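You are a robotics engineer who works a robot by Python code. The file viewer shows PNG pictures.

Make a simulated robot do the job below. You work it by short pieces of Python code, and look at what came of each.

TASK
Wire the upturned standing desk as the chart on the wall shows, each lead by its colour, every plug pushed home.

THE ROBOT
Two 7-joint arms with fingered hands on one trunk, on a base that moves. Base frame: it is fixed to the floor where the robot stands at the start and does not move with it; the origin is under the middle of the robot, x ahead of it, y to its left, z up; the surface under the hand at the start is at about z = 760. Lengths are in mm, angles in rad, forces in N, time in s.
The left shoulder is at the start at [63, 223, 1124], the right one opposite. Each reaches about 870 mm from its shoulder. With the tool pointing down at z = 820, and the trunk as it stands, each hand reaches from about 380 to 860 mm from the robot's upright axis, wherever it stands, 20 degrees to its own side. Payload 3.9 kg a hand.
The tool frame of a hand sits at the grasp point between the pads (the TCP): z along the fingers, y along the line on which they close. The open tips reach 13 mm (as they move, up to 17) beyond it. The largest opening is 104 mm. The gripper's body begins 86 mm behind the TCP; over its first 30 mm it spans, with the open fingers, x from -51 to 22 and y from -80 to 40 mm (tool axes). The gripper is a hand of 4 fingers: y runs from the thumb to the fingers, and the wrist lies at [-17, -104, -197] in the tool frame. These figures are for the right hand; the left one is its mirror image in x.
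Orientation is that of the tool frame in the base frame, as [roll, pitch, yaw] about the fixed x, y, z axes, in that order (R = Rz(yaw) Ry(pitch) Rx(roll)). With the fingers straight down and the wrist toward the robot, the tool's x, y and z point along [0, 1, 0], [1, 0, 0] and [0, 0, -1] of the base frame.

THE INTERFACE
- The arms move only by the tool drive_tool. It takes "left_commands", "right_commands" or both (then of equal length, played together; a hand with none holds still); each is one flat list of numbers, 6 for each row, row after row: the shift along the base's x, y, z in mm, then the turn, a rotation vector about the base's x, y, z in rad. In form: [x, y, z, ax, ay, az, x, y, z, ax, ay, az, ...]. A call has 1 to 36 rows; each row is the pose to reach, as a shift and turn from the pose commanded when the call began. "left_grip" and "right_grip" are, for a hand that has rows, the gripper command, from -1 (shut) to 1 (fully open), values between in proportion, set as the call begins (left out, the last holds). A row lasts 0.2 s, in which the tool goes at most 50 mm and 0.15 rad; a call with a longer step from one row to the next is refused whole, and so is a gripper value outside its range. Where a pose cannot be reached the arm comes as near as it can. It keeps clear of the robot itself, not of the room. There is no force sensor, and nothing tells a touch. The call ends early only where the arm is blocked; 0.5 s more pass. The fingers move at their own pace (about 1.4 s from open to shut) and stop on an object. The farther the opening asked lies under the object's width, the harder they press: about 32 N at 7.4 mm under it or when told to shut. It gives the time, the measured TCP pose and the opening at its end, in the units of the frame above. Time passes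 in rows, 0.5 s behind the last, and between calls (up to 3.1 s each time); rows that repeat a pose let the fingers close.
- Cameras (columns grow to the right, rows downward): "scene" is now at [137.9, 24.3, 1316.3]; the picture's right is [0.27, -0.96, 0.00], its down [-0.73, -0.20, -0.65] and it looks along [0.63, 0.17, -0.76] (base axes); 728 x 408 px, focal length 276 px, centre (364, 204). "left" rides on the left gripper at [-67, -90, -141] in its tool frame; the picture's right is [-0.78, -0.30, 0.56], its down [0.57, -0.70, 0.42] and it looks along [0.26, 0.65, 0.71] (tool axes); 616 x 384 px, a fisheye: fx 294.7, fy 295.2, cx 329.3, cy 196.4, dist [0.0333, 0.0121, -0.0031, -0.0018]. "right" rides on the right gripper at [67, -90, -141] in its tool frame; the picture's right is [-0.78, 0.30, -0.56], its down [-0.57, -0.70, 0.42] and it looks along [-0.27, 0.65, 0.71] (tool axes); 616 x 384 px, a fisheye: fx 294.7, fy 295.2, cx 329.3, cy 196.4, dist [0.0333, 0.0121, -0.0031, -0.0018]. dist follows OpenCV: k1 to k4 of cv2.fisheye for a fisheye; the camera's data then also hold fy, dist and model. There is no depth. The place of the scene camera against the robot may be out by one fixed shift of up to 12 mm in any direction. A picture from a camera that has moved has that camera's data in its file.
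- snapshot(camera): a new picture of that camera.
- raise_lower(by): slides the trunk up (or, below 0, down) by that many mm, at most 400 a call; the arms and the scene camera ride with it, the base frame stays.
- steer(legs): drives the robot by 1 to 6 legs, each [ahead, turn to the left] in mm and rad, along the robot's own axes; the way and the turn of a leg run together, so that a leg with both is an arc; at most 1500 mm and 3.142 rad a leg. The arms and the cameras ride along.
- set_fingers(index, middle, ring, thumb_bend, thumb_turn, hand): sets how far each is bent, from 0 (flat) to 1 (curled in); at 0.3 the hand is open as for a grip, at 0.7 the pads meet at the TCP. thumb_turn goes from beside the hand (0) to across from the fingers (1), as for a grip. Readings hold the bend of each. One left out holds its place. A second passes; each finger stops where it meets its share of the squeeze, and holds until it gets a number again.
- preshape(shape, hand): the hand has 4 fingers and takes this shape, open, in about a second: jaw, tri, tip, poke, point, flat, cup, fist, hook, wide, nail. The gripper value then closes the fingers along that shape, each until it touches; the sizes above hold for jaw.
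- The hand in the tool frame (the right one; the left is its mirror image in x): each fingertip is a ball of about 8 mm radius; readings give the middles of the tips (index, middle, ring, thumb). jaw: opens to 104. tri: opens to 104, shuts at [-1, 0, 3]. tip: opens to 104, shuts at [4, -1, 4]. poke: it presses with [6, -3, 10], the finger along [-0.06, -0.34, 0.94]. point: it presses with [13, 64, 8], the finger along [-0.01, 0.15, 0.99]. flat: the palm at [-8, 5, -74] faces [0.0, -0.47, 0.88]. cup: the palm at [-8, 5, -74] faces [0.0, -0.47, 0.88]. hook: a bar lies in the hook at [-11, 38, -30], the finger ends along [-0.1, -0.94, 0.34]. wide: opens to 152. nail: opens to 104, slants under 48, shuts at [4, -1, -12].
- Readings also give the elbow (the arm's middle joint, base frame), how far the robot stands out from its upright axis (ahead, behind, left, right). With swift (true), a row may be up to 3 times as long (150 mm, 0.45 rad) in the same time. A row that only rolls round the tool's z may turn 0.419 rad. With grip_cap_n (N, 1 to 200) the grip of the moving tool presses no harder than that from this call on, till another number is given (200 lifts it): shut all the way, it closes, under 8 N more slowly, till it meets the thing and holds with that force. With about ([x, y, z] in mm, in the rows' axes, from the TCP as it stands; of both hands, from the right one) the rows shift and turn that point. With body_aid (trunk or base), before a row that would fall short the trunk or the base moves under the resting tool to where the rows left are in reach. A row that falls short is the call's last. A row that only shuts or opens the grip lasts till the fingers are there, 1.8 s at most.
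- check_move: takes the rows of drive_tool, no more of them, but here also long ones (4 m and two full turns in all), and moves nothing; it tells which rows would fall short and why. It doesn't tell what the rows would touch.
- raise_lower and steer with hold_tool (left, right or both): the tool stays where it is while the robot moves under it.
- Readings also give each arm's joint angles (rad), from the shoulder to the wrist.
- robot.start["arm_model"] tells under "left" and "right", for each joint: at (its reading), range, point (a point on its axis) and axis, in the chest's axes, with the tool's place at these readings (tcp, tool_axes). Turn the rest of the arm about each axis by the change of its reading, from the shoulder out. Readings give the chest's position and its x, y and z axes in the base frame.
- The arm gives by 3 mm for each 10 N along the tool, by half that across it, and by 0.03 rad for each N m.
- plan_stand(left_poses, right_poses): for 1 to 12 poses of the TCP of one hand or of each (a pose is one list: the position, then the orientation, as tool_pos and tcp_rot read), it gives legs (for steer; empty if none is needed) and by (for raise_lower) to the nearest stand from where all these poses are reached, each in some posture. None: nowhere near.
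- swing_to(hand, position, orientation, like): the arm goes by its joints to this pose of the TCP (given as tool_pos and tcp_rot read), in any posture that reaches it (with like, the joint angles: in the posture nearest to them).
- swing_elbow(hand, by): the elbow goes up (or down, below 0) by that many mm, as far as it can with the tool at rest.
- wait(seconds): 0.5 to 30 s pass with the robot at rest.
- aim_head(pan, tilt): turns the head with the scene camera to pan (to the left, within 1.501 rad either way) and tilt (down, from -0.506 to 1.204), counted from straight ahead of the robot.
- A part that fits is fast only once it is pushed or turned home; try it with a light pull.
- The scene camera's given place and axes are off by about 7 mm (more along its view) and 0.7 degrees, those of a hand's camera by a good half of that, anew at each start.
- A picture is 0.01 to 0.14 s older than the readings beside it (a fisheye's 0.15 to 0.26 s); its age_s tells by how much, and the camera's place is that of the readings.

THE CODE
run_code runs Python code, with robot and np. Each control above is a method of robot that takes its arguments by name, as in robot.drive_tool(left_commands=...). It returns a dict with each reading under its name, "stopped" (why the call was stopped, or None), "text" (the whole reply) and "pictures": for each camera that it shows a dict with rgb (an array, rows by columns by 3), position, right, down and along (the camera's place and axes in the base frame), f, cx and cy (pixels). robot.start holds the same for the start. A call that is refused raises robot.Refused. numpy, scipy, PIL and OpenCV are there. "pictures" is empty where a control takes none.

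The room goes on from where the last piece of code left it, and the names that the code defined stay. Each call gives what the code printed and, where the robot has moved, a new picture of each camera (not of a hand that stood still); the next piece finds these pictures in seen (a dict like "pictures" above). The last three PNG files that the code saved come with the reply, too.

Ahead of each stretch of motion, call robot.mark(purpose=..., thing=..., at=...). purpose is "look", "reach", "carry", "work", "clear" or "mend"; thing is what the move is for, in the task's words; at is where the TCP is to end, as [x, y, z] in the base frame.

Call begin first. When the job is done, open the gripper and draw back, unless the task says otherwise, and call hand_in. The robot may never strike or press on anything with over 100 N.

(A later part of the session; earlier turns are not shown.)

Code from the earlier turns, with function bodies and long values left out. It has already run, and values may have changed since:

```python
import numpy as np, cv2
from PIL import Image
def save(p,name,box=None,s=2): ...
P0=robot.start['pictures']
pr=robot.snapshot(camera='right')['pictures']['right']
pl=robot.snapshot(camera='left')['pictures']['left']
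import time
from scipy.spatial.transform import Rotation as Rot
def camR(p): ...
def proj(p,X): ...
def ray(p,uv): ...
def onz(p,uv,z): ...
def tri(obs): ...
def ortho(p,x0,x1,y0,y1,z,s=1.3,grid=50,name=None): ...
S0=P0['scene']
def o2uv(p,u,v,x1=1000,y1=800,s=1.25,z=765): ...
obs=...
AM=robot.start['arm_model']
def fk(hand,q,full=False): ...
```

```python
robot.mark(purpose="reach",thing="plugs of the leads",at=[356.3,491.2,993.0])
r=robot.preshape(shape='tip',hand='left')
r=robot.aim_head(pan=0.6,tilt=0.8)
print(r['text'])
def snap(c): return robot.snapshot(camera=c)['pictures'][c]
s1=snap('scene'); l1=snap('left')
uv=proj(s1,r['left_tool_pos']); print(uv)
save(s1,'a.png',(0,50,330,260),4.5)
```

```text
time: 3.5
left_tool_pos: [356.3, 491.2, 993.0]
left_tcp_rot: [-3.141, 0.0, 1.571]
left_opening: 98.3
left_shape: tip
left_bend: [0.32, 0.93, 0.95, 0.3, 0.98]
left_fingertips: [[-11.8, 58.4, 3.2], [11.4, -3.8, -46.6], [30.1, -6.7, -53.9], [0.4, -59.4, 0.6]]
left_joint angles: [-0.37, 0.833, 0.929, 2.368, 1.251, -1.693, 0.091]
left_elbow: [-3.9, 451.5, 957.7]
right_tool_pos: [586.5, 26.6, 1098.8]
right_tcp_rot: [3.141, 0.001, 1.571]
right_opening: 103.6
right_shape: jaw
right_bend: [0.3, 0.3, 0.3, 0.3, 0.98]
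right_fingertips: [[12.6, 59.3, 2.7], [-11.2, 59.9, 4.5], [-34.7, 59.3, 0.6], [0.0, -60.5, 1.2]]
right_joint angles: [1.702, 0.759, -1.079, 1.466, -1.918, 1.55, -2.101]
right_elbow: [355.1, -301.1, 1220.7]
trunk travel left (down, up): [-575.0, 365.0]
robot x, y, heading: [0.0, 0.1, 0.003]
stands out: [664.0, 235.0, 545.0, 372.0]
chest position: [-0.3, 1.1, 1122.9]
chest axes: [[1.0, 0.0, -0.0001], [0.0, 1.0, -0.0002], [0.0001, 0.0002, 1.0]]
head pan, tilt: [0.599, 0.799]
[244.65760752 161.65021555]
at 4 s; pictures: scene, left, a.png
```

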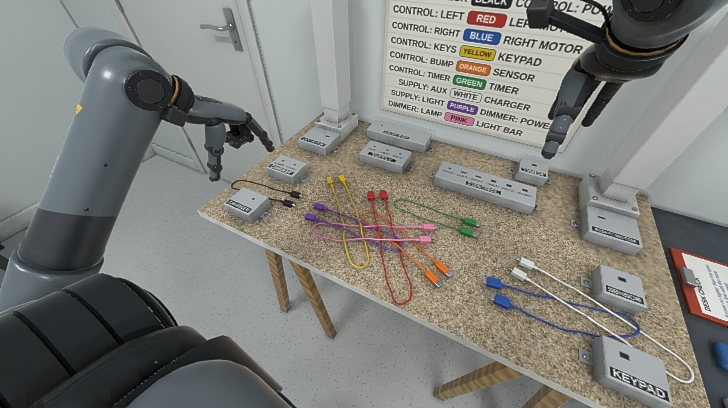

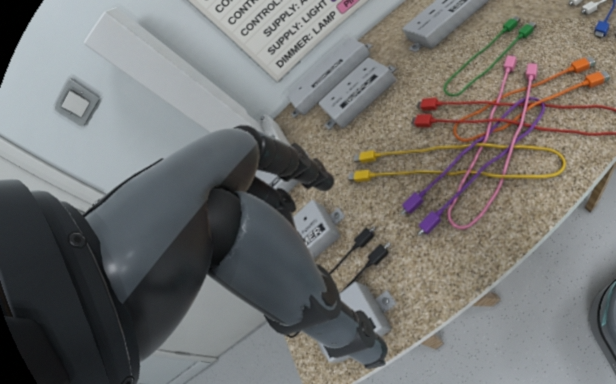

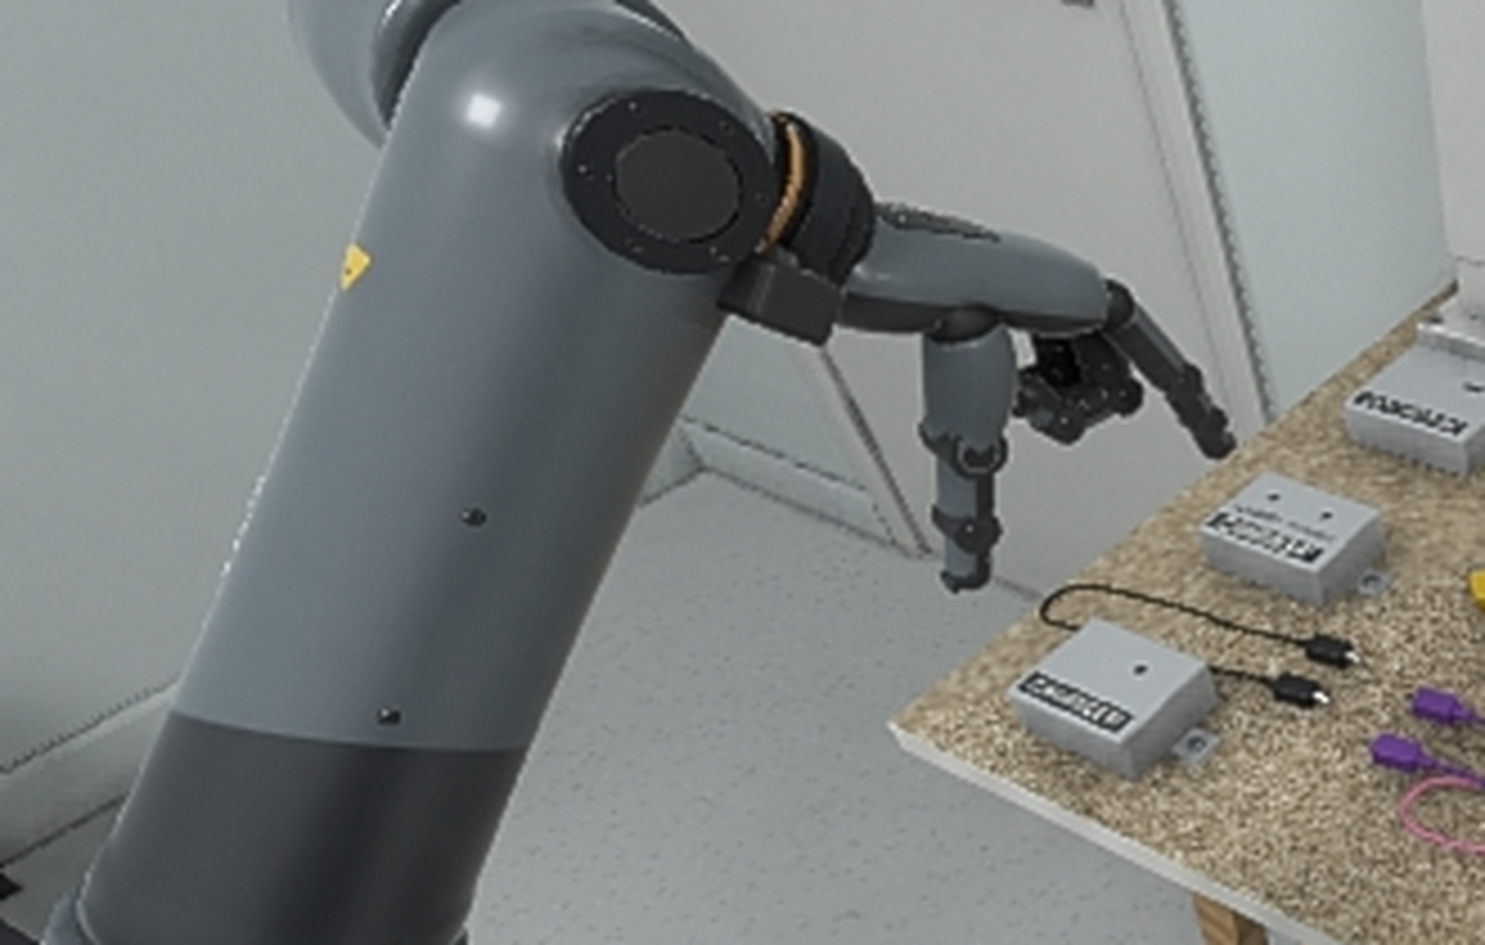

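```python
def RR(e): return Rot.from_euler('xyz',e).as_matrix()
def pose(r,h): return np.array(r[h+'_tool_pos'],float),RR(r[h+'_tcp_rot'])
def planeview(p,O,U,V,ur,vr,s=5,grid=10,name=None,lab=2):
    us=np.arange(ur[0],ur[1],1/s)+.5/s; vs=np.arange(vr[0],vr[1],1/s)+.5/s
    X=np.asarray(O,float)+us[None,:,None]*np.asarray(U,float)+vs[:,None,None]*np.asarray(V,float)
    uv=proj(p,X).astype(np.float32); im=cv2.remap(p['rgb'],uv[...,0],uv[...,1],cv2.INTER_CUBIC)
    if grid:
        for u in np.arange(np.ceil(ur[0]/grid)*grid,ur[1],grid):
            if round(u/grid)%lab==0: cv2.putText(im,str(int(u)),(int((u-ur[0])*s)-10,12),0,0.42,(255,0,0),1)
            for v in np.arange(np.ceil(vr[0]/grid)*grid,vr[1],grid):
                cv2.drawMarker(im,(int((u-ur[0])*s),int((v-vr[0])*s)),(0,255,255),cv2.MARKER_CROSS,5,1)
        for v in np.arange(np.ceil(vr[0]/grid)*grid,vr[1],grid):
            if round(v/grid)%lab==0: cv2.putText(im,str(int(v)),(0,int((v-vr[0])*s)+4),0,0.42,(255,0,0),1)
    if name: Image.fromarray(im).save(name)
    return im
T,R=pose(r,'left')
s1b=dict(s1); s1b['rgb']=(255*(s1['rgb']/255.)**0.6).astype(np.uint8)
planeview(s1b,T+R@[-5,0,0],R[:,1],R[:,2],(-160,100),(-240,40),4,name='a.png')
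print((s1['position']-T)@R)
lb=dict(l1); lb['rgb']=(255*(l1['rgb']/255.)**0.6).astype(np.uint8)
planeview(lb,T+R@[-10,0,0],R[:,1],R[:,2],(-100,100),(-140,40),5,name='b.png');
```

```text
[-437.4535738  -228.18386748 -328.56482372]
at 4 s; pictures: a.png, b.png
```

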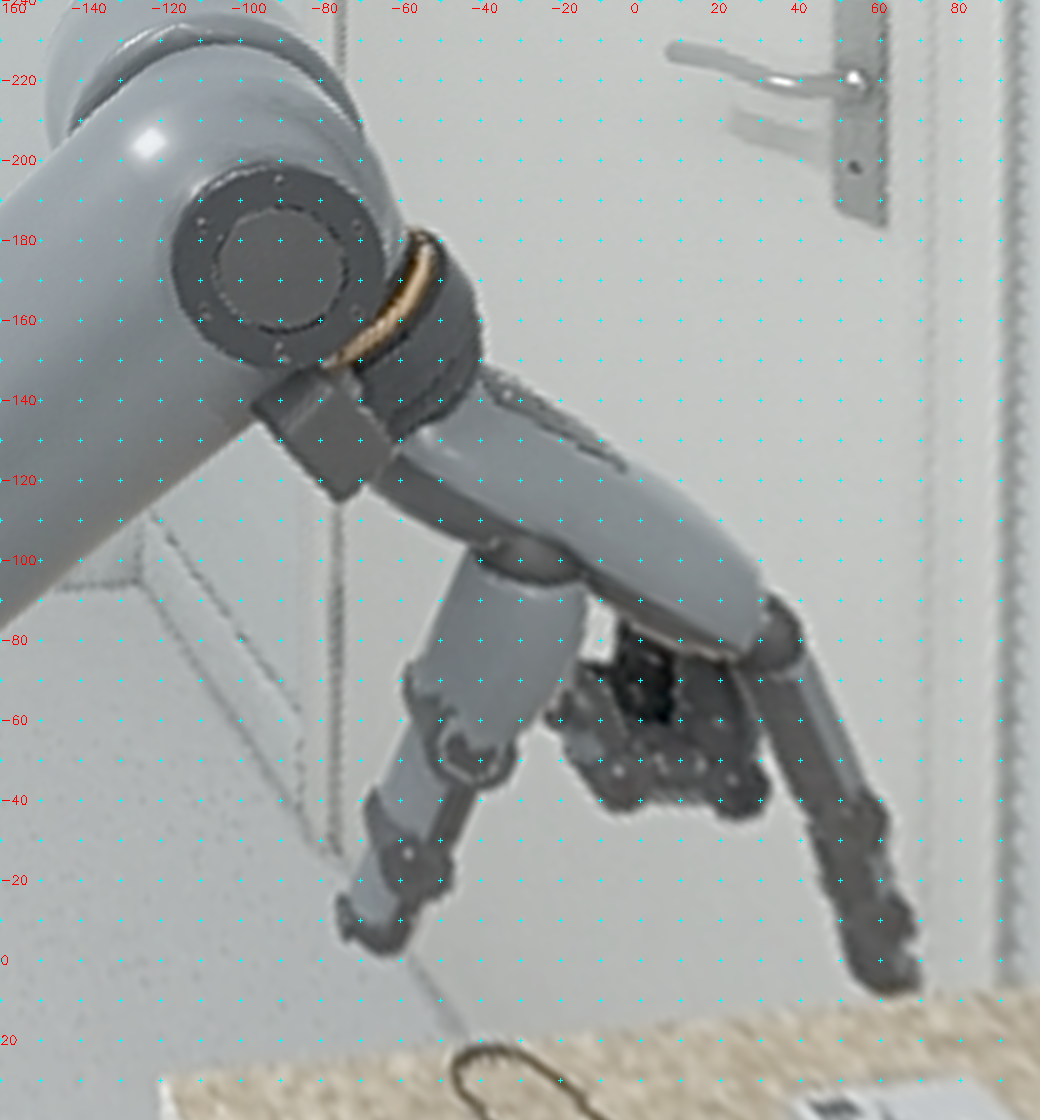

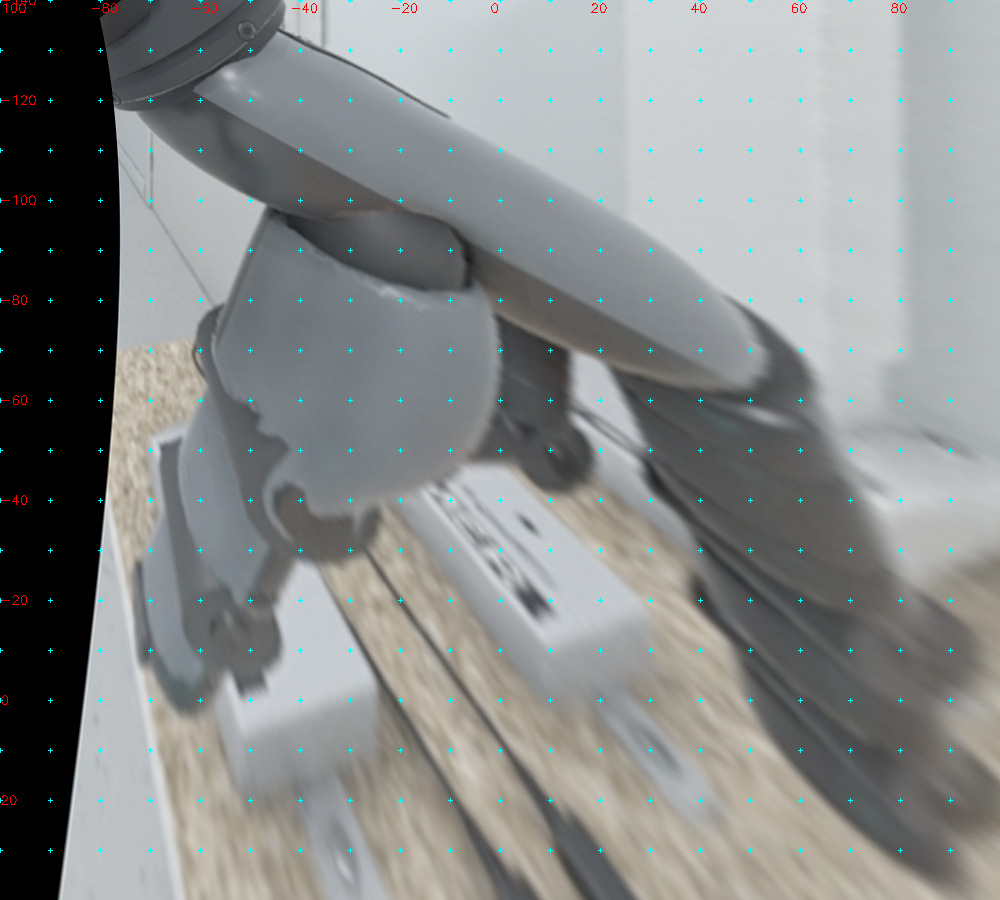

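```python
def rv(R): return Rot.from_matrix(R).as_rotvec()
def rotm(a,t):
    K=np.array([[0,-a[2],a[1]],[a[2],0,-a[0]],[-a[1],a[0],0]]); return np.eye(3)+np.sin(t)*K+(1-np.cos(t))*K@K
_M={h:(np.array([np.array(a)/np.linalg.norm(a) for a in AM[h]['axis']]),np.array(AM[h]['point']),np.array(AM[h]['at']),np.array(AM[h]['tcp']),np.array(AM[h]['tool_axes']).T,np.array(AM[h]['range'])) for h in AM}
def fk(hand,q,full=False):
    A,Pn,at,tcp,ta,_=_M[hand]; R=np.eye(3); t=np.zeros(3); pts=np.zeros((7,3));axs=np.zeros((7,3))
    for i in range(7):
        pts[i]=R@Pn[i]+t; axs[i]=R@A[i]; Ri=rotm(A[i],q[i]-at[i]); t=R@(Pn[i]-Ri@Pn[i])+t; R=R@Ri
    T=R@tcp+t; Rt=R@ta
    return (T,Rt,pts,axs) if full else (T,Rt)
def ik(hand,T,R,q0,it=60,mg=0.05):
    rg=_M[hand][5]; q=np.array(q0,float)
    for _ in range(it):
        t,r_,pts,axs=fk(hand,q,True); e=np.r_[(T-t)/300,rv(R@r_.T)]
        if np.abs(e).max()<1e-3: return q,True
        J=np.vstack([np.cross(axs,t-pts).T/300,axs.T])
        dq=J.T@np.linalg.solve(J@J.T+0.003*np.eye(6),e); dq*=min(1,0.5/np.abs(dq).max())
        q=np.clip(q+dq,rg[:,0]+mg,rg[:,1]-mg)
    return q,False
def Rz(a): return rotm(np.array([0,0,1.]),a)
UP=np.array([0,0,1.])
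def dirv(deg): return np.array([np.cos(np.radians(deg)),np.sin(np.radians(deg)),0])
def Rpick(hand,deg,al=40):
    d=dirv(deg); a=np.radians(al); z=d*np.sin(a)-UP*np.cos(a); x=d*np.cos(a)+UP*np.sin(a)
    if hand=='left': x=-x
    return np.array([x,np.cross(z,x),z]).T
def Rins(hand,deg,al=40):
    h=dirv(deg); b=np.radians(90-al); z=h*np.sin(b)-UP*np.cos(b); x=-h*np.cos(b)-UP*np.sin(b)
    if hand=='left': x=-x
    return np.array([x,np.cross(z,x),z]).T
rng=np.random.default_rng(0)
def sols(hand,T,R,base,n=14):
    bx,by,hd,cz=base; B=Rz(np.radians(hd)); Tc=B.T@(np.array(T,float)-[bx,by,cz]); Rc=B.T@R
    rg=_M[hand][5]; out=[]
    w=Tc+Rc@[17 if hand=='left' else -17,-104,-197]
    if np.linalg.norm(w-[66,222*(1 if hand=='left' else -1),10])>680: return out
    for i in range(n):
        q,ok=ik(hand,Tc,Rc,rng.uniform(rg[:,0]*.8,rg[:,1]*.8),40)
        if ok:
            pts=fk(hand,q,True)[2]; el=B@pts[3]+[bx,by,cz]
            out.append((q,el,min((q-rg[:,0]).min(),(rg[:,1]-q).min())))
    return out
for h in ['left','right']:
    q=np.array(AM[h]['at']); q[3]=0.035; pts=fk(h,q,True)[2]; print(np.linalg.norm(pts[5]-pts[1]),np.linalg.norm(pts[3]-pts[1]),np.linalg.norm(pts[5]-pts[3]))
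PL={'green':(665,88,-83),'pink':(585,168,-60),'orange':(493,100,-110),'black':(478,538,-82),'purple':(478,448,95),'yellow':(618,485,55),'red':(632,345,42),'white':(615,-55,84),'blue':(525,-25,98)}
SK={'AUX':(796,462),'DESK':(805,371),'POWER':(823,211),'LEFT':(828,170),'CTIMER':(844,88),'BUMP':(855,4),'LBAR':(926,514),'TIMER':(960,-3),'LMOT':(750,635),'RMOT':(850,-178),'DPOW':(572,612),'DLAMP':(567,657),'SENS':(675,-226),'KEYPAD':(502,-233),'CHG':(400,598)}
def report(base):
    print('base',base)
    for h in ['left','right']:
        s=''
        for k,(x,y,a) in PL.items():
            o=sols(h,[x,y,768],Rpick(h,a),base,8); s+=f" {k}:{max([m for _,_,m in o]):.1f}" if o else f" {k}:--"
        s+='\n   '
        for k,(x,y) in SK.items():
            o=sols(h,[x,y,820],Rins(h,7),base,8); s+=f" {k}:{max([m for _,_,m in o]):.1f}" if o else f" {k}:--"
        print(h,s)
t0=time.time()
report((0,0,0,1123)); report((110,170,7,1123)); print(time.time()-t0)
```

```text
634.8944714554784 290.70268316615176 352.61477564049983
632.9831169303703 290.6881662538054 342.6080705412527
base (0, 0, 0, 1123)
left  green:0.7 pink:0.6 orange:0.6 black:0.9 purple:-- yellow:0.3 red:0.4 white:-- blue:--
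    AUX:-- DESK:0.4 POWER:0.9 LEFT:0.9 CTIMER:0.7 BUMP:-- LBAR:-- TIMER:-- LMOT:-- RMOT:-- DPOW:0.8 DLAMP:0.0 SENS:0.5 KEYPAD:0.1 CHG:0.6
right  green:-- pink:-- orange:-- black:-- purple:-- yellow:-- red:-- white:0.7 blue:0.6
    AUX:-- DESK:-- POWER:-- LEFT:-- CTIMER:-- BUMP:-- LBAR:-- TIMER:-- LMOT:-- RMOT:-- DPOW:-- DLAMP:-- SENS:1.1 KEYPAD:0.6 CHG:--
base (110, 170, 7, 1123)
left  green:0.7 pink:0.1 orange:0.4 black:0.4 purple:0.1 yellow:0.4 red:-- white:-- blue:--
    AUX:1.2 DESK:1.2 POWER:1.0 LEFT:0.8 CTIMER:0.6 BUMP:0.1 LBAR:-- TIMER:-- LMOT:1.0 RMOT:-- DPOW:0.9 DLAMP:0.6 SENS:-- KEYPAD:-- CHG:0.3
right  green:0.1 pink:0.2 orange:0.2 black:-- purple:0.3 yellow:0.3 red:0.4 white:0.4 blue:0.4
    AUX:0.5 DESK:0.8 POWER:1.0 LEFT:1.2 CTIMER:0.9 BUMP:1.2 LBAR:-- TIMER:0.5 LMOT:-- RMOT:0.8 DPOW:-- DLAMP:-- SENS:0.9 KEYPAD:0.3 CHG:--
6.822058439254761
at 4 s; pictures: none, as the robot has not moved
```

```python
for uv in [(612,275),(597,295),(590,320),(596,350),(612,378)]:
    print(uv,[onz(l1,uv,z)[:2].round(0) for z in (50,150,250)])
for uv in [(322,407),(335,401),(352,399),(370,402),(383,407)]:
    print(uv,[onz(S0,uv,z)[:2].round(0) for z in (50,150,250)])
report((130,190,7,1060)); report((130,190,32,1060)); report((130,190,-18,1060))
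print(robot.plan_stand(left_poses=[list(np.r_[926,514,830,Rot.from_matrix(Rins('left',7)).as_euler('xyz')]),list(np.r_[960,-3,830,Rot.from_matrix(Rins('left',7)).as_euler('xyz')])])['text'])
```

```text
(612, 275) [array([251.,  40.]), array([252.,  76.]), array([254., 111.])]
(597, 295) [array([231., 122.]), array([234., 150.]), array([237., 178.])]
(590, 320) [array([179., 187.]), array([187., 209.]), array([195., 231.])]
(596, 350) [array([ 87., 220.]), array([103., 239.]), array([120., 258.])]
(612, 378) [array([-22., 219.]), array([  4., 238.]), array([ 31., 257.])]
(322, 407) [array([193., 201.]), array([189., 187.]), array([185., 173.])]
(335, 401) [array([223., 160.]), array([217., 150.]), array([210., 139.])]
(352, 399) [array([246., 101.]), array([238.,  95.]), array([229.,  89.])]
(370, 402) [array([255.,  33.]), array([246.,  32.]), array([237.,  32.])]
(383, 407) [array([253., -17.]), array([244., -14.]), array([235., -11.])]
base (130, 190, 7, 1060)
left  green:0.7 pink:0.4 orange:0.4 black:0.1 purple:0.2 yellow:0.3 red:-- white:-- blue:--
    AUX:1.1 DESK:1.1 POWER:0.9 LEFT:0.7 CTIMER:0.7 BUMP:0.4 LBAR:0.8 TIMER:-- LMOT:1.0 RMOT:-- DPOW:0.6 DLAMP:0.8 SENS:-- KEYPAD:-- CHG:0.1
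right  green:-- pink:0.1 orange:0.1 black:-- purple:0.5 yellow:0.3 red:0.4 white:0.4 blue:0.2
    AUX:0.6 DESK:0.9 POWER:0.8 LEFT:1.0 CTIMER:1.1 BUMP:1.0 LBAR:-- TIMER:1.0 LMOT:-- RMOT:1.1 DPOW:0.2 DLAMP:-- SENS:0.6 KEYPAD:0.2 CHG:0.1
base (130, 190, 32, 1060)
left  green:0.4 pink:0.6 orange:0.5 black:0.0 purple:0.1 yellow:0.3 red:0.1 white:-- blue:--
    AUX:0.9 DESK:0.8 POWER:0.4 LEFT:0.3 CTIMER:-- BUMP:-- LBAR:-- TIMER:-- LMOT:0.7 RMOT:-- DPOW:0.9 DLAMP:1.0 SENS:-- KEYPAD:-- CHG:0.5
right  green:0.2 pink:-- orange:0.1 black:-- purple:0.2 yellow:0.5 red:0.4 white:0.2 blue:0.2
    AUX:0.8 DESK:0.5 POWER:0.7 LEFT:0.7 CTIMER:0.6 BUMP:0.9 LBAR:0.7 TIMER:1.0 LMOT:0.8 RMOT:0.6 DPOW:0.8 DLAMP:0.6 SENS:0.3 KEYPAD:0.2 CHG:0.4
base (130, 190, -18, 1060)
left  green:0.3 pink:0.2 orange:0.1 black:0.1 purple:0.2 yellow:0.0 red:0.1 white:-- blue:--
    AUX:0.8 DESK:0.7 POWER:0.6 LEFT:0.6 CTIMER:0.8 BUMP:1.0 LBAR:1.0 TIMER:0.9 LMOT:0.7 RMOT:0.4 DPOW:0.2 DLAMP:0.3 SENS:0.1 KEYPAD:0.3 CHG:0.4
right  green:-- pink:-- orange:0.1 black:-- purple:0.1 yellow:-- red:0.3 white:0.4 blue:0.3
    AUX:-- DESK:0.2 POWER:0.7 LEFT:0.6 CTIMER:0.7 BUMP:0.9 LBAR:-- TIMER:-- LMOT:-- RMOT:0.5 DPOW:-- DLAMP:-- SENS:0.9 KEYPAD:0.8 CHG:--
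legs: [[0.0, 0.588], [270.4, 0.0], [0.0, -1.112]]
by: 0.0
at 4 s; pictures: scene
```

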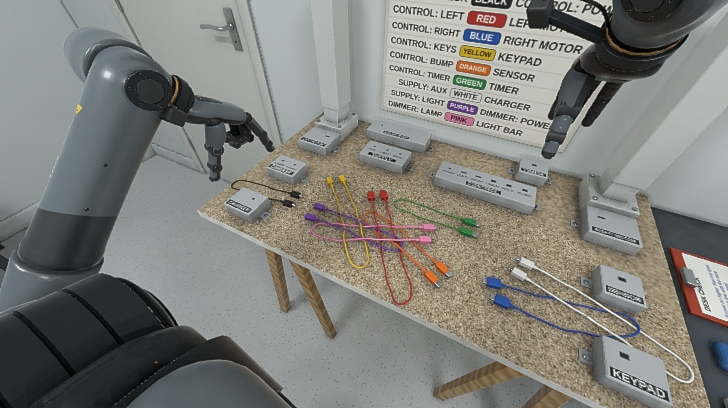

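```python
report((135,190,-15,1123)); report((135,190,30,1123)); report((135,190,-15,1085))
```

```text
base (135, 190, -15, 1123)
left  green:0.4 pink:0.3 orange:0.2 black:0.4 purple:-- yellow:0.2 red:0.2 white:-- blue:--
    AUX:0.9 DESK:0.9 POWER:0.7 LEFT:0.8 CTIMER:0.9 BUMP:0.9 LBAR:1.1 TIMER:0.6 LMOT:0.8 RMOT:-- DPOW:0.4 DLAMP:0.3 SENS:0.3 KEYPAD:0.0 CHG:0.3
right  green:-- pink:-- orange:0.1 black:-- purple:0.3 yellow:-- red:0.0 white:0.5 blue:0.3
    AUX:-- DESK:0.3 POWER:0.7 LEFT:0.8 CTIMER:0.8 BUMP:0.8 LBAR:-- TIMER:-- LMOT:-- RMOT:-- DPOW:-- DLAMP:-- SENS:1.2 KEYPAD:0.7 CHG:--
base (135, 190, 30, 1123)
left  green:0.4 pink:0.3 orange:0.5 black:0.6 purple:-- yellow:-- red:0.1 white:-- blue:--
    AUX:0.7 DESK:0.7 POWER:0.4 LEFT:0.2 CTIMER:-- BUMP:-- LBAR:-- TIMER:-- LMOT:0.8 RMOT:-- DPOW:0.9 DLAMP:1.1 SENS:-- KEYPAD:-- CHG:0.5
right  green:0.3 pink:0.3 orange:0.6 black:-- purple:0.4 yellow:0.4 red:0.4 white:0.2 blue:0.2
    AUX:0.9 DESK:0.8 POWER:0.8 LEFT:0.8 CTIMER:0.9 BUMP:0.5 LBAR:0.8 TIMER:1.1 LMOT:0.7 RMOT:0.8 DPOW:0.4 DLAMP:0.4 SENS:0.5 KEYPAD:0.4 CHG:0.3
base (135, 190, -15, 1085)
left  green:0.1 pink:0.2 orange:0.1 black:0.3 purple:0.4 yellow:0.3 red:0.1 white:-- blue:--
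    AUX:0.9 DESK:0.8 POWER:0.6 LEFT:0.6 CTIMER:0.8 BUMP:1.0 LBAR:1.1 TIMER:0.5 LMOT:0.5 RMOT:-- DPOW:0.1 DLAMP:0.4 SENS:0.3 KEYPAD:0.2 CHG:0.1
right  green:-- pink:-- orange:0.1 black:-- purple:0.4 yellow:-- red:0.2 white:0.4 blue:0.2
    AUX:-- DESK:0.4 POWER:0.7 LEFT:0.8 CTIMER:0.9 BUMP:0.9 LBAR:-- TIMER:-- LMOT:-- RMOT:0.5 DPOW:-- DLAMP:-- SENS:1.1 KEYPAD:0.5 CHG:--
at 4 s; pictures: none, as the robot has not moved
```

```python
FR=[]  # stored frames
def keep(c,p,tag=''):
    p=dict(p); p['cam']=c; p['tag']=tag; FR.append(p); return p
keep('scene',S0,'start');keep('right',pr,'start');keep('left',pl,'start');keep('scene',s1,'start')
def grab(c,tag='',n=3):
    ps=[snap(c) for _ in range(n)]; p=dict(ps[-1])
    if all(np.abs(q['position']-p['position']).max()<0.25 for q in ps): p['rgb']=np.mean([q['rgb'] for q in ps],0).round().astype(np.uint8)
    return keep(c,p,tag)
robot.mark(purpose="reach",thing="green lead",at=[600,568,993])
a=np.arctan2(190,135)
r=robot.steer(legs=[[0,a],[float(np.hypot(135,190)),0],[0,float(np.radians(-15)-a)]])
print(r['text'])
r=robot.aim_head(pan=0.3,tilt=0.9)
s2=grab('scene','st');l2=grab('left','st');r2=grab('right','st')
print(np.abs(snap('left')['rgb'].astype(int)-snap('left')['rgb']).mean())
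```

```text
time: 10.9
left_tool_pos: [602.4, 571.8, 992.5]
left_tcp_rot: [-3.141, 0.0, 1.311]
left_opening: 98.3
left_shape: tip
left_bend: [0.32, 0.93, 0.95, 0.3, 0.98]
left_fingertips: [[-11.8, 58.4, 3.2], [11.4, -3.8, -46.6], [30.1, -6.7, -53.9], [0.4, -59.4, 0.6]]
left_joint angles: [-0.372, 0.831, 0.929, 2.37, 1.25, -1.693, 0.091]
left_elbow: [239.7, 621.0, 953.0]
right_tool_pos: [706.8, 63.6, 1098.9]
right_tcp_rot: [3.141, 0.001, 1.31]
right_opening: 104.0
right_shape: jaw
right_bend: [0.3, 0.3, 0.3, 0.3, 0.98]
right_fingertips: [[12.6, 59.3, 2.7], [-11.2, 59.9, 4.5], [-35.3, 60.1, 0.2], [0.0, -60.5, 1.2]]
right_joint angles: [1.703, 0.757, -1.079, 1.464, -1.916, 1.552, -2.101]
right_elbow: [399.5, -194.5, 1223.4]
trunk travel left (down, up): [-575.0, 365.0]
robot x, y, heading: [136.5, 185.2, -0.26]
stands out: [663.0, 241.0, 545.0, 372.0]
chest position: [132.2, 189.2, 1122.9]
chest axes: [[0.9664, -0.2571, 0.0], [0.2571, 0.9664, -0.0004], [0.0001, 0.0004, 1.0]]
head pan, tilt: [0.599, 0.799]
4.369891718524531
at 12 s; pictures: scene, right, left
```

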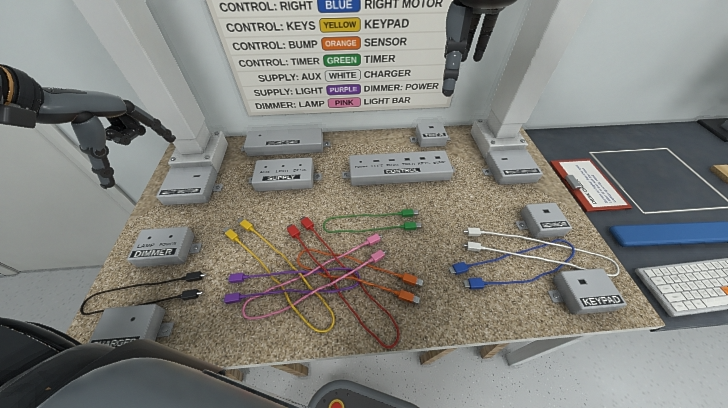

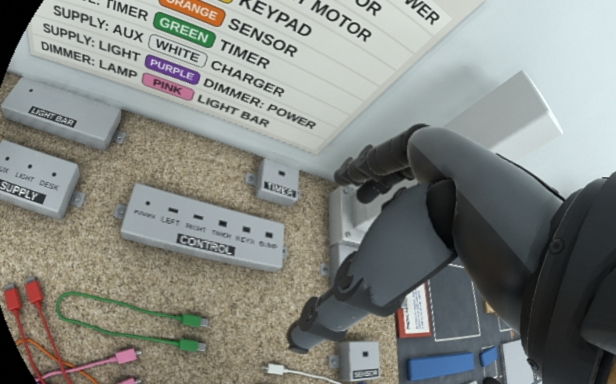

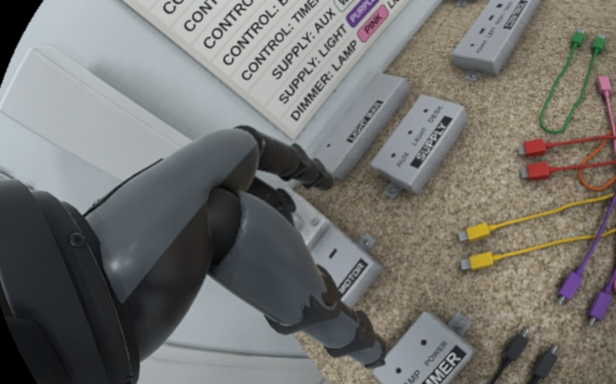

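```python
s2=grab('scene','st',8);l2=grab('left','st',8);r2=grab('right','st',8)
del FR[4:7]
save(r2,'a.png',(90,140,330,384),5.5)
save(s2,'b.png',(140,110,560,220),3.8)
save(l2,'c.png',(310,60,616,384),4)
```

```text
at 12 s; pictures: a.png, b.png, c.png
```

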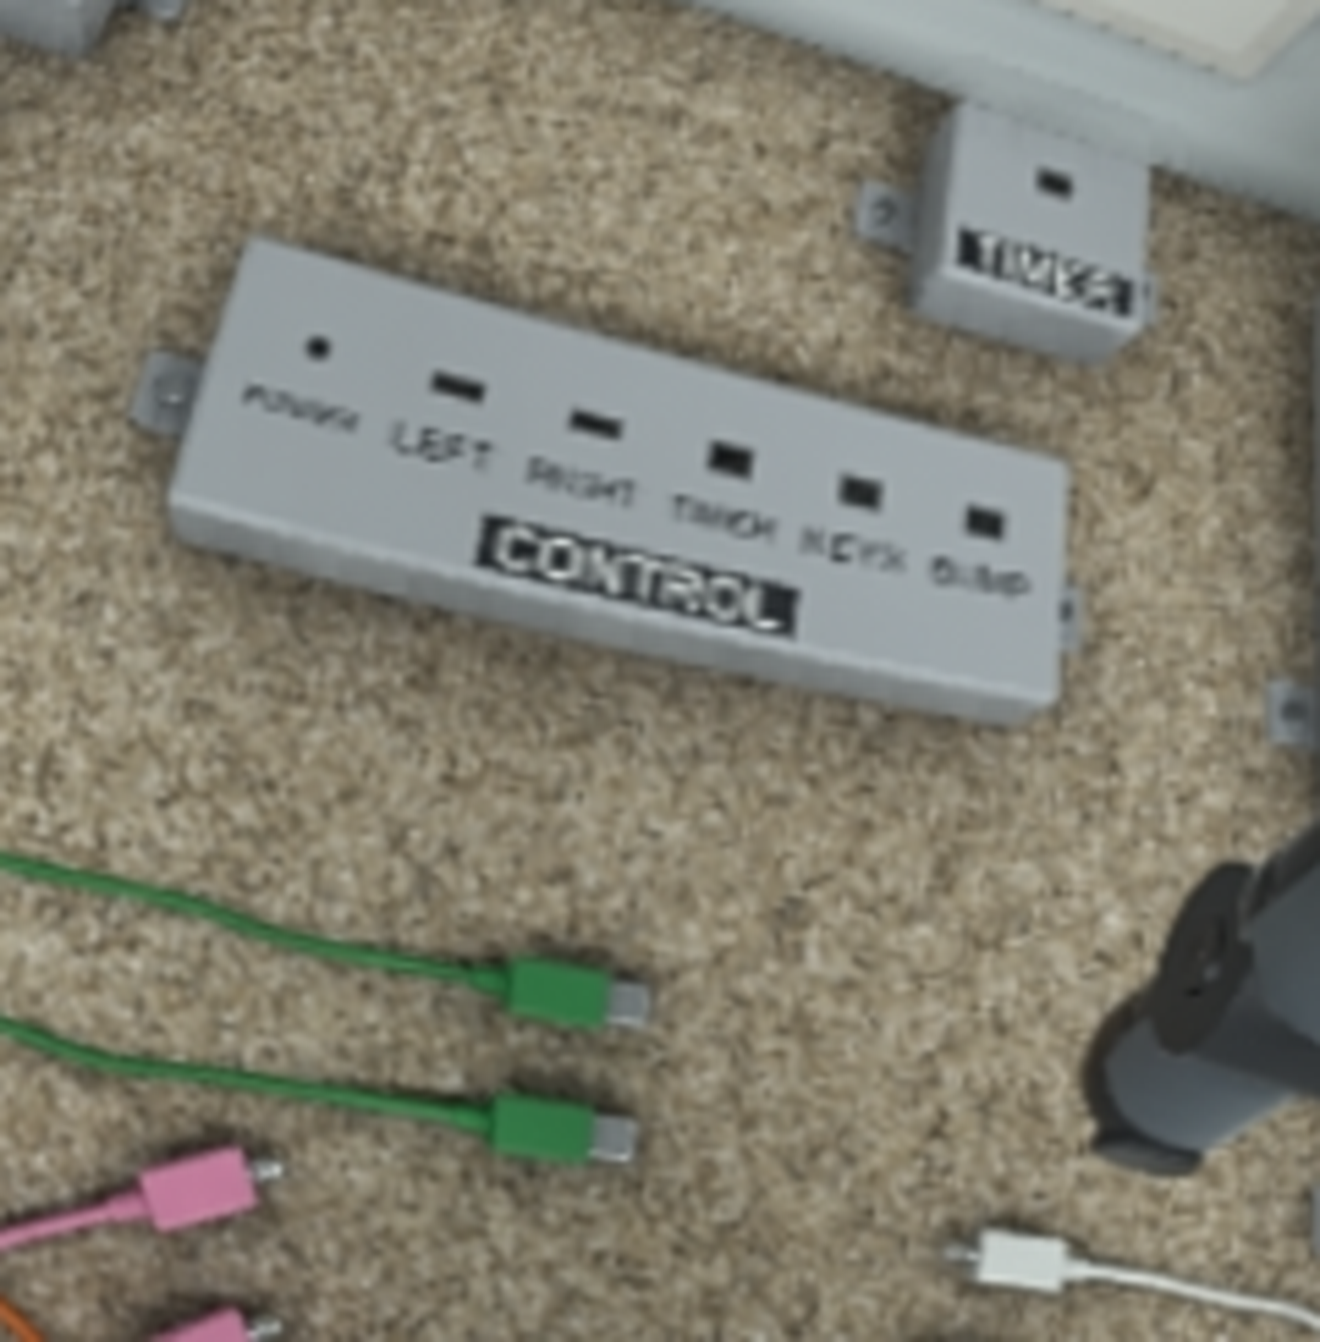

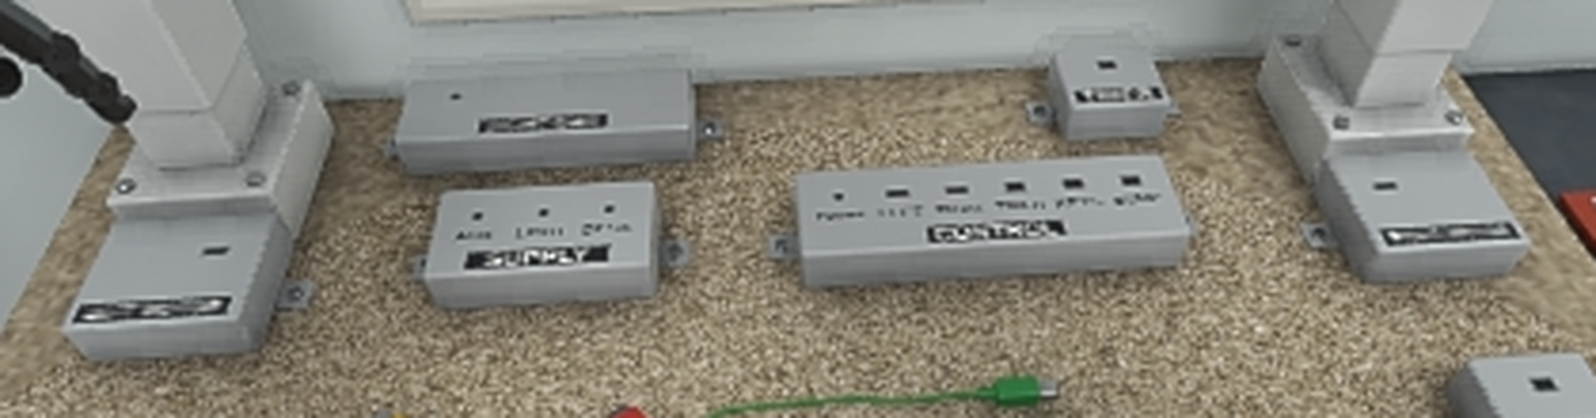

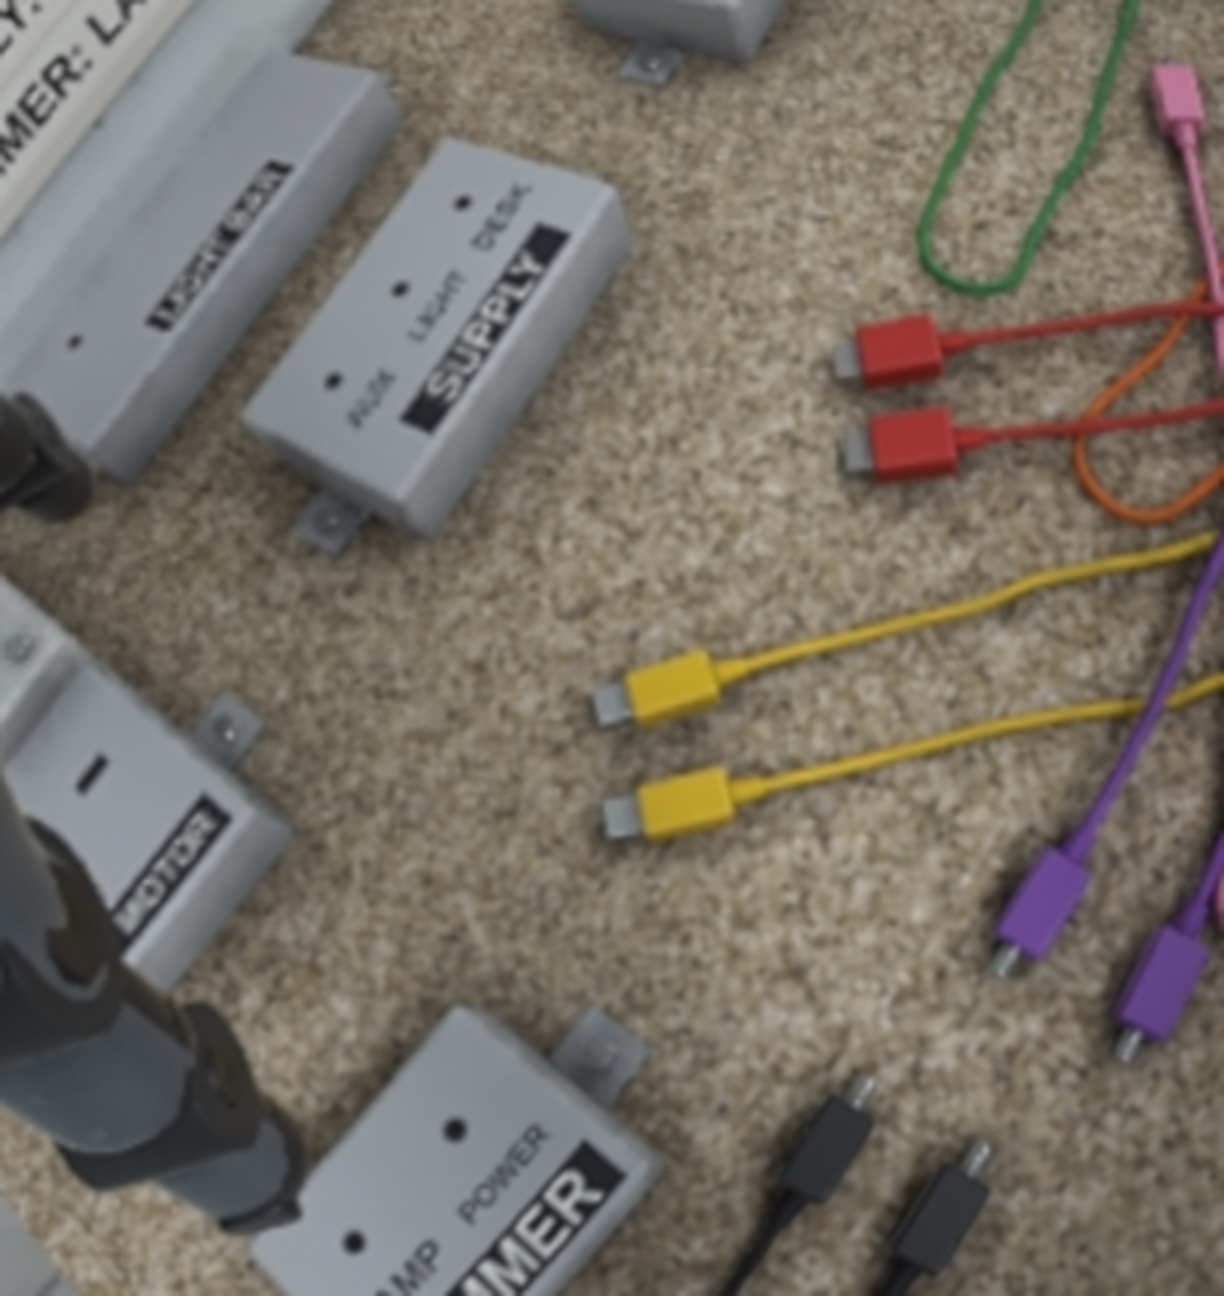

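```python
np.set_printoptions(precision=2,suppress=True,linewidth=160)
def show(h,T,R,base,n=40):
    o=sols(h,T,R,base,n); o.sort(key=lambda t:(np.sign(t[0][5]),t[1][2]))
    for q,el,m in o[::max(1,len(o)//10)]: print('  ',q,el.round(0),round(m,2))
B1=(132,189,-15,1123); B2=(132,189,28,1123)
print('L pick green'); show('left',[665,88,768],Rpick('left',-83),B1)
print('L ins TIMER'); show('left',[960,-3,820],Rins('left',7),B1)
print('L ins CTIMER'); show('left',[844,88,820],Rins('left',7),B1)
print('R pick red'); show('right',[632,345,768],Rpick('right',42),B2)
print('R pick blue'); show('right',[525,-25,768],Rpick('right',98),(132,189,0,1123))
print('R ins LEFT'); show('right',[828,170,820],Rins('right',7),B2)
```

```text
L pick green
   [-0.08  0.1  -0.51  1.97 -0.13 -0.95  1.16] [261. 399. 833.] 0.5
   [-0.2  -0.35 -0.32  1.95 -0.18 -0.96  0.69] [210. 288. 854.] 0.05
   [-0.2  -0.35 -0.32  1.95 -0.18 -0.96  0.68] [210. 287. 854.] 0.05
   [-0.2  -0.35 -0.32  1.95 -0.18 -0.96  0.68] [210. 287. 854.] 0.05
   [ 0.08  0.47 -0.72  1.98 -0.1  -0.93  1.6 ] [331. 483. 859.] 0.53
   [ 0.24  0.69 -0.9   1.99 -0.09 -0.9   1.9 ] [384. 521. 898.] 0.52
   [ 0.36  0.81 -1.03  2.   -0.1  -0.89  2.08] [415. 535. 928.] 0.51
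   [ 0.73  1.   -1.44  2.01 -0.13 -0.86  2.5 ] [ 482.  540. 1008.] 0.5
   [ 1.57  0.88 -2.34  1.98 -0.22 -0.83 -2.95] [ 557.  446. 1165.] 0.05
   [ 1.57  0.88 -2.34  1.98 -0.22 -0.83 -2.95] [ 557.  446. 1165.] 0.05
L ins TIMER
   [ 1.13  0.09 -0.77  0.53  0.56 -0.4  -0.75] [ 514.  266. 1014.] 0.49
   [ 1.12 -0.04 -0.29  0.45  0.33 -0.44 -1.03] [ 502.  240. 1017.] 0.36
   [ 1.14  0.13 -0.92  0.55  0.62 -0.38 -0.66] [ 519.  272. 1018.] 0.51
   [ 1.15  0.15 -1.    0.56  0.64 -0.36 -0.6 ] [ 521.  276. 1020.] 0.53
   [ 1.15 -0.09 -0.08  0.41  0.22 -0.44 -1.13] [ 499.  231. 1022.] 0.31
   [ 1.21 -0.16  0.3   0.34  0.01 -0.43 -1.29] [ 498.  219. 1037.] 0.24
   [ 1.25  0.24 -1.42  0.6   0.76 -0.26 -0.28] [ 534.  288. 1039.] 0.56
   [ 1.26  0.24 -1.45  0.6   0.77 -0.26 -0.25] [ 535.  288. 1041.] 0.57
   [ 1.28  0.25 -1.56  0.6   0.78 -0.23 -0.15] [ 537.  289. 1047.] 0.57
   [ 1.39  0.25 -2.01  0.57  0.64 -0.07  0.43] [ 541.  285. 1066.] 0.53
   [ 1.3   0.13 -1.8   0.16 -0.43  0.22  1.26] [ 522.  261. 1036.] 0.12
   [ 1.2   0.    0.58  0.16 -2.81  0.35  1.25] [ 526.  265. 1041.] 0.05
   [ 1.32  0.16 -1.93  0.22 -0.29  0.18  1.26] [ 527.  268. 1041.] 0.19
L ins CTIMER
   [ 0.42  0.02 -0.28  1.54  0.12 -0.88 -1.06] [396. 335. 870.] 0.42
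   [ 0.44 -0.3   0.02  1.52  0.   -0.93 -1.4 ] [364. 257. 882.] 0.1
   [ 0.53  0.4  -0.63  1.57  0.21 -0.78 -0.61] [449. 417. 901.] 0.8
   [ 0.69  0.64 -0.92  1.58  0.22 -0.68 -0.25] [489. 458. 953.] 0.94
   [ 0.77  0.71 -1.06  1.58  0.2  -0.64 -0.09] [504. 467. 978.] 0.93
   [ 0.85  0.76 -1.16  1.58  0.18 -0.61  0.03] [514. 472. 998.] 0.93
   [ 0.92  0.8  -1.26  1.58  0.16 -0.58  0.15] [ 522.  473. 1016.] 0.94
   [ 0.95  0.82 -1.31  1.58  0.15 -0.57  0.21] [ 526.  474. 1025.] 0.94
   [ 1.45  0.86 -1.98  1.52 -0.15 -0.44  1.03] [ 559.  441. 1137.] 0.59
   [ 0.93  0.8  -0.99  1.42 -2.49  0.56  2.7 ] [ 528.  470. 1027.] 0.3
   [ 1.55  0.82 -1.81  1.46 -2.69  0.42 -2.68] [ 562.  419. 1166.] 0.18
R pick red
   [-0.13 -0.07 -0.66  1.79 -0.98 -1.4   2.17] [270.  52. 835.] 0.33
   [-0.29 -0.34 -0.53  1.76 -1.2  -1.17  2.04] [207. 102. 858.] 0.06
   [-0.29 -0.35 -0.53  1.76 -1.21 -1.16  2.03] [205. 105. 859.] 0.05
   [-0.29 -0.35 -0.53  1.76 -1.21 -1.16  2.03] [205. 105. 859.] 0.05
   [ 0.24  0.41 -1.    1.89 -0.5  -1.75  2.56] [419. -10. 860.] 0.26
   [ 0.63  0.66 -1.37  1.98 -0.08 -1.86  2.95] [523. -11. 935.] 0.05
   [ 1.06  0.75 -1.76  2.05  0.29 -1.82 -2.95] [ 584.   27. 1029.] 0.05
   [ 1.06  0.75 -1.76  2.05  0.29 -1.82 -2.95] [ 584.   27. 1029.] 0.05
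   [ 1.27  0.73 -1.94  2.08  0.44 -1.75 -2.79] [ 597.   56. 1076.] 0.21
   [ 0.33  0.5  -0.77  2.05  2.81  1.8  -0.81] [459. -19. 882.] 0.05
   [ 1.04  0.74 -1.41  1.94 -2.81  1.81 -0.16] [ 585.   32. 1031.] 0.05
   [ 1.12  0.73 -1.49  1.92 -2.74  1.79 -0.09] [ 591.   44. 1050.] 0.12
   [ 1.83  0.39 -2.2   1.81 -2.14  1.35  0.44] [ 557.  187. 1204.] 0.36
R pick blue
   [-0.17 -0.35  0.43  2.29  0.67 -1.76 -0.26] [184.  54. 847.] 0.05
   [-0.5   0.66  0.03  2.32  1.17 -0.96  0.24] [  90. -206.  915.] 0.2
   [ 1.6  -0.35  2.39  2.07 -0.55 -1.89 -1.49] [ 465.  119. 1081.] 0.05
   [-0.34  1.55 -0.44  2.33  1.17 -0.14  0.74] [ 186. -324. 1103.] 0.19
   [ 1.11  1.73 -1.81  2.13 -2.81 -0.15 -1.26] [ 278. -312. 1182.] 0.05
   [ 1.11  1.73 -1.81  2.13 -2.81 -0.15 -1.26] [ 278. -312. 1182.] 0.05
   [ 1.45  1.67 -2.23  2.05 -2.43 -0.25 -1.63] [ 300. -303. 1196.] 0.34
   [-0.14 -0.35  0.74  2.04 -2.39  1.75  2.55] [188.  46. 844.] 0.05
   [-0.46  1.07 -0.12  1.96 -1.35  0.59  2.94] [ 127. -283.  992.] 0.06
   [-0.24  1.58 -0.66  2.17  0.01  0.09  1.85] [ 196. -324. 1106.] 0.34
   [2.9  2.24 2.41 2.11 0.15 0.11 1.62] [ 199. -310. 1121.] 0.07
   [ 0.73  1.77 -1.45  2.34  2.24  0.04 -0.09] [ 257. -317. 1173.] 0.17
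   [ 0.89  1.77 -1.65  2.36  2.08  0.09  0.05] [ 261. -315. 1177.] 0.15
   [ 1.16  1.76 -1.98  2.36  1.93  0.14  0.19] [ 271. -312. 1186.] 0.15
R ins LEFT
   [ 0.12  0.1   0.31  1.96  0.66 -1.24 -1.69] [372.  23. 842.] 0.5
   [ 0.19 -0.03  0.41  1.96  0.58 -1.33 -1.8 ] [371.  65. 844.] 0.37
   [-0.02  0.59  0.02  1.98  0.85 -0.89 -1.35] [ 396. -107.  883.] 0.53
   [ 0.03  1.2  -0.39  1.98  0.81 -0.4  -0.78] [ 453. -194. 1010.] 0.53
   [ 0.11  1.33 -0.55  1.96  0.66 -0.28 -0.53] [ 468. -198. 1043.] 0.55
   [ 0.24  1.44 -0.78  1.91  0.28 -0.14 -0.07] [ 482. -196. 1075.] 0.61
   [ 1.31  1.58 -1.79  1.74 -2.37 -0.07  2.95] [ 532. -148. 1183.] 0.05
   [ 1.75  1.44 -2.45  1.66 -1.74 -0.32  2.49] [ 551. -107. 1223.] 0.12
   [ 0.3  -0.16  0.83  1.74 -2.52  1.39  0.88] [378. 100. 853.] 0.24
   [ 0.    0.89 -0.03  1.64 -1.76  0.65  1.46] [ 431. -159.  941.] 0.87
   [ 0.3   1.45 -0.8   1.7  -0.88  0.09  1.12] [ 489. -192. 1080.] 0.81
   [ 0.33  1.47 -0.86  1.73 -0.69  0.05  0.94] [ 491. -191. 1086.] 0.78
   [ 1.26  1.59 -1.7   1.8  -2.75  0.01 -2.95] [ 530. -152. 1182.] 0.05
   [ 1.27  1.59 -1.7   1.81 -2.81  0.02 -2.89] [ 530. -152. 1182.] 0.05
at 12 s; pictures: none, as the robot has not moved
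```

```python
from scipy.spatial.transform import Slerp
CM={'left':pose(r,'left'),'right':pose(r,'right')}; LAST=r
def mkpath(T0,R0,wps,v=40,w=0.12,n=None,ease=True):
    Ts=[np.array(T0,float)]+[np.array(t,float) for t,_ in wps]; Rs=[R0]+[R_ for _,R_ in wps]
    L=[max(np.linalg.norm(Ts[i+1]-Ts[i])/v,np.linalg.norm(rv(Rs[i+1]@Rs[i].T))/w,1e-6) for i in range(len(wps))]
    S=np.r_[0,np.cumsum(L)]
    if n is None: n=int(np.ceil(S[-1]+(1.5 if ease and S[-1]>1.5 else 0)))
    wt=np.ones(n)
    if ease and n>=4: wt[0]=0.6; wt[-1]=0.3; wt[-2]=0.7
    ss=np.cumsum(wt)/wt.sum()*S[-1]; out=[]
    for s in ss:
        i=min(np.searchsorted(S,s,side='left')-1,len(L)-1); i=max(i,0); f=min(1,(s-S[i])/L[i])
        out.append((Ts[i]+f*(Ts[i+1]-Ts[i]),Rot.from_rotvec(f*rv(Rs[i+1]@Rs[i].T)).as_matrix()@Rs[i]))
    return out
def torows(h,path):
    T0,R0=CM[h]; return [float(x) for T,R in path for x in np.r_[T-T0,rv(R@R0.T)]]
def plan(left=None,right=None,v=40,w=0.12,ease=True,hold=0):
    W={h:x for h,x in (('left',left),('right',right)) if x is not None}
    n=max(len(mkpath(*CM[h],x,v,w,None,ease)) for h,x in W.items())
    Pp={h:mkpath(*CM[h],x,v,w,n,ease) for h,x in W.items()}
    return {h:p+[p[-1]]*hold for h,p in Pp.items()}
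def check(Pp):
    c=robot.check_move(**{h+'_commands':torows(h,p) for h,p in Pp.items()}); print(c['text']); return c
def brief(r,h):
    T,R=pose(r,h); e=T-CM[h][0]; a=rv(R@CM[h][1].T); ft=np.array(r[h+'_fingertips'])
    print(h,'pos',T,'err',e,'rot err mrad',(a*1000).round(0),'open',r[h+'_opening'],'idx',ft[0],'thumb',ft[3],'elbow',r[h+'_elbow'],'q',r[h+'_joint angles'],'chest z',r['chest position'][2])
def run(Pp,lg=None,rg=None,**kw):
    global LAST
    a={h+'_commands':torows(h,p) for h,p in Pp.items()}
    if lg is not None: a['left_grip']=float(lg)
    if rg is not None: a['right_grip']=float(rg)
    r=robot.drive_tool(**a,**kw); LAST=r
    if r['stopped']: print('STOPPED',r['stopped'])
    extra=[l for l in r['text'].split('\n') if not l.startswith(('time','left_','right_','trunk travel','robot x','stands out','chest ','head pan'))]
    if extra: print(extra)
    for h,p in Pp.items():
        CM[h]=p[-1] if not r['stopped'] else pose(r,h)
        brief(r,h)
    return r
Pp=plan(left=[([683,130,850],Rpick('left',-83))],right=[([650,-170,990],Rpick('right',80))])
print(len(Pp['left'])); c=check(Pp); print(c.keys())
```

```text
14
every row is in reach
left fingertips at the last pose, as now bent (base frame): [[741.0, 125.0, 856.0], [674.0, 166.0, 878.0], [668.0, 185.0, 872.0], [623.0, 121.0, 849.0]]
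right fingertips at the last pose, as now bent (base frame): [[709.0, -171.0, 996.0], [707.0, -188.0, 980.0], [703.0, -209.0, 968.0], [590.0, -161.0, 990.0]]
dict_keys(['stopped', 'text', 'every row is in reach', 'left fingertips at the last pose, as now bent (base frame)', 'right fingertips at the last pose, as now bent (base frame)', 'pictures'])
at 12 s; pictures: scene
```

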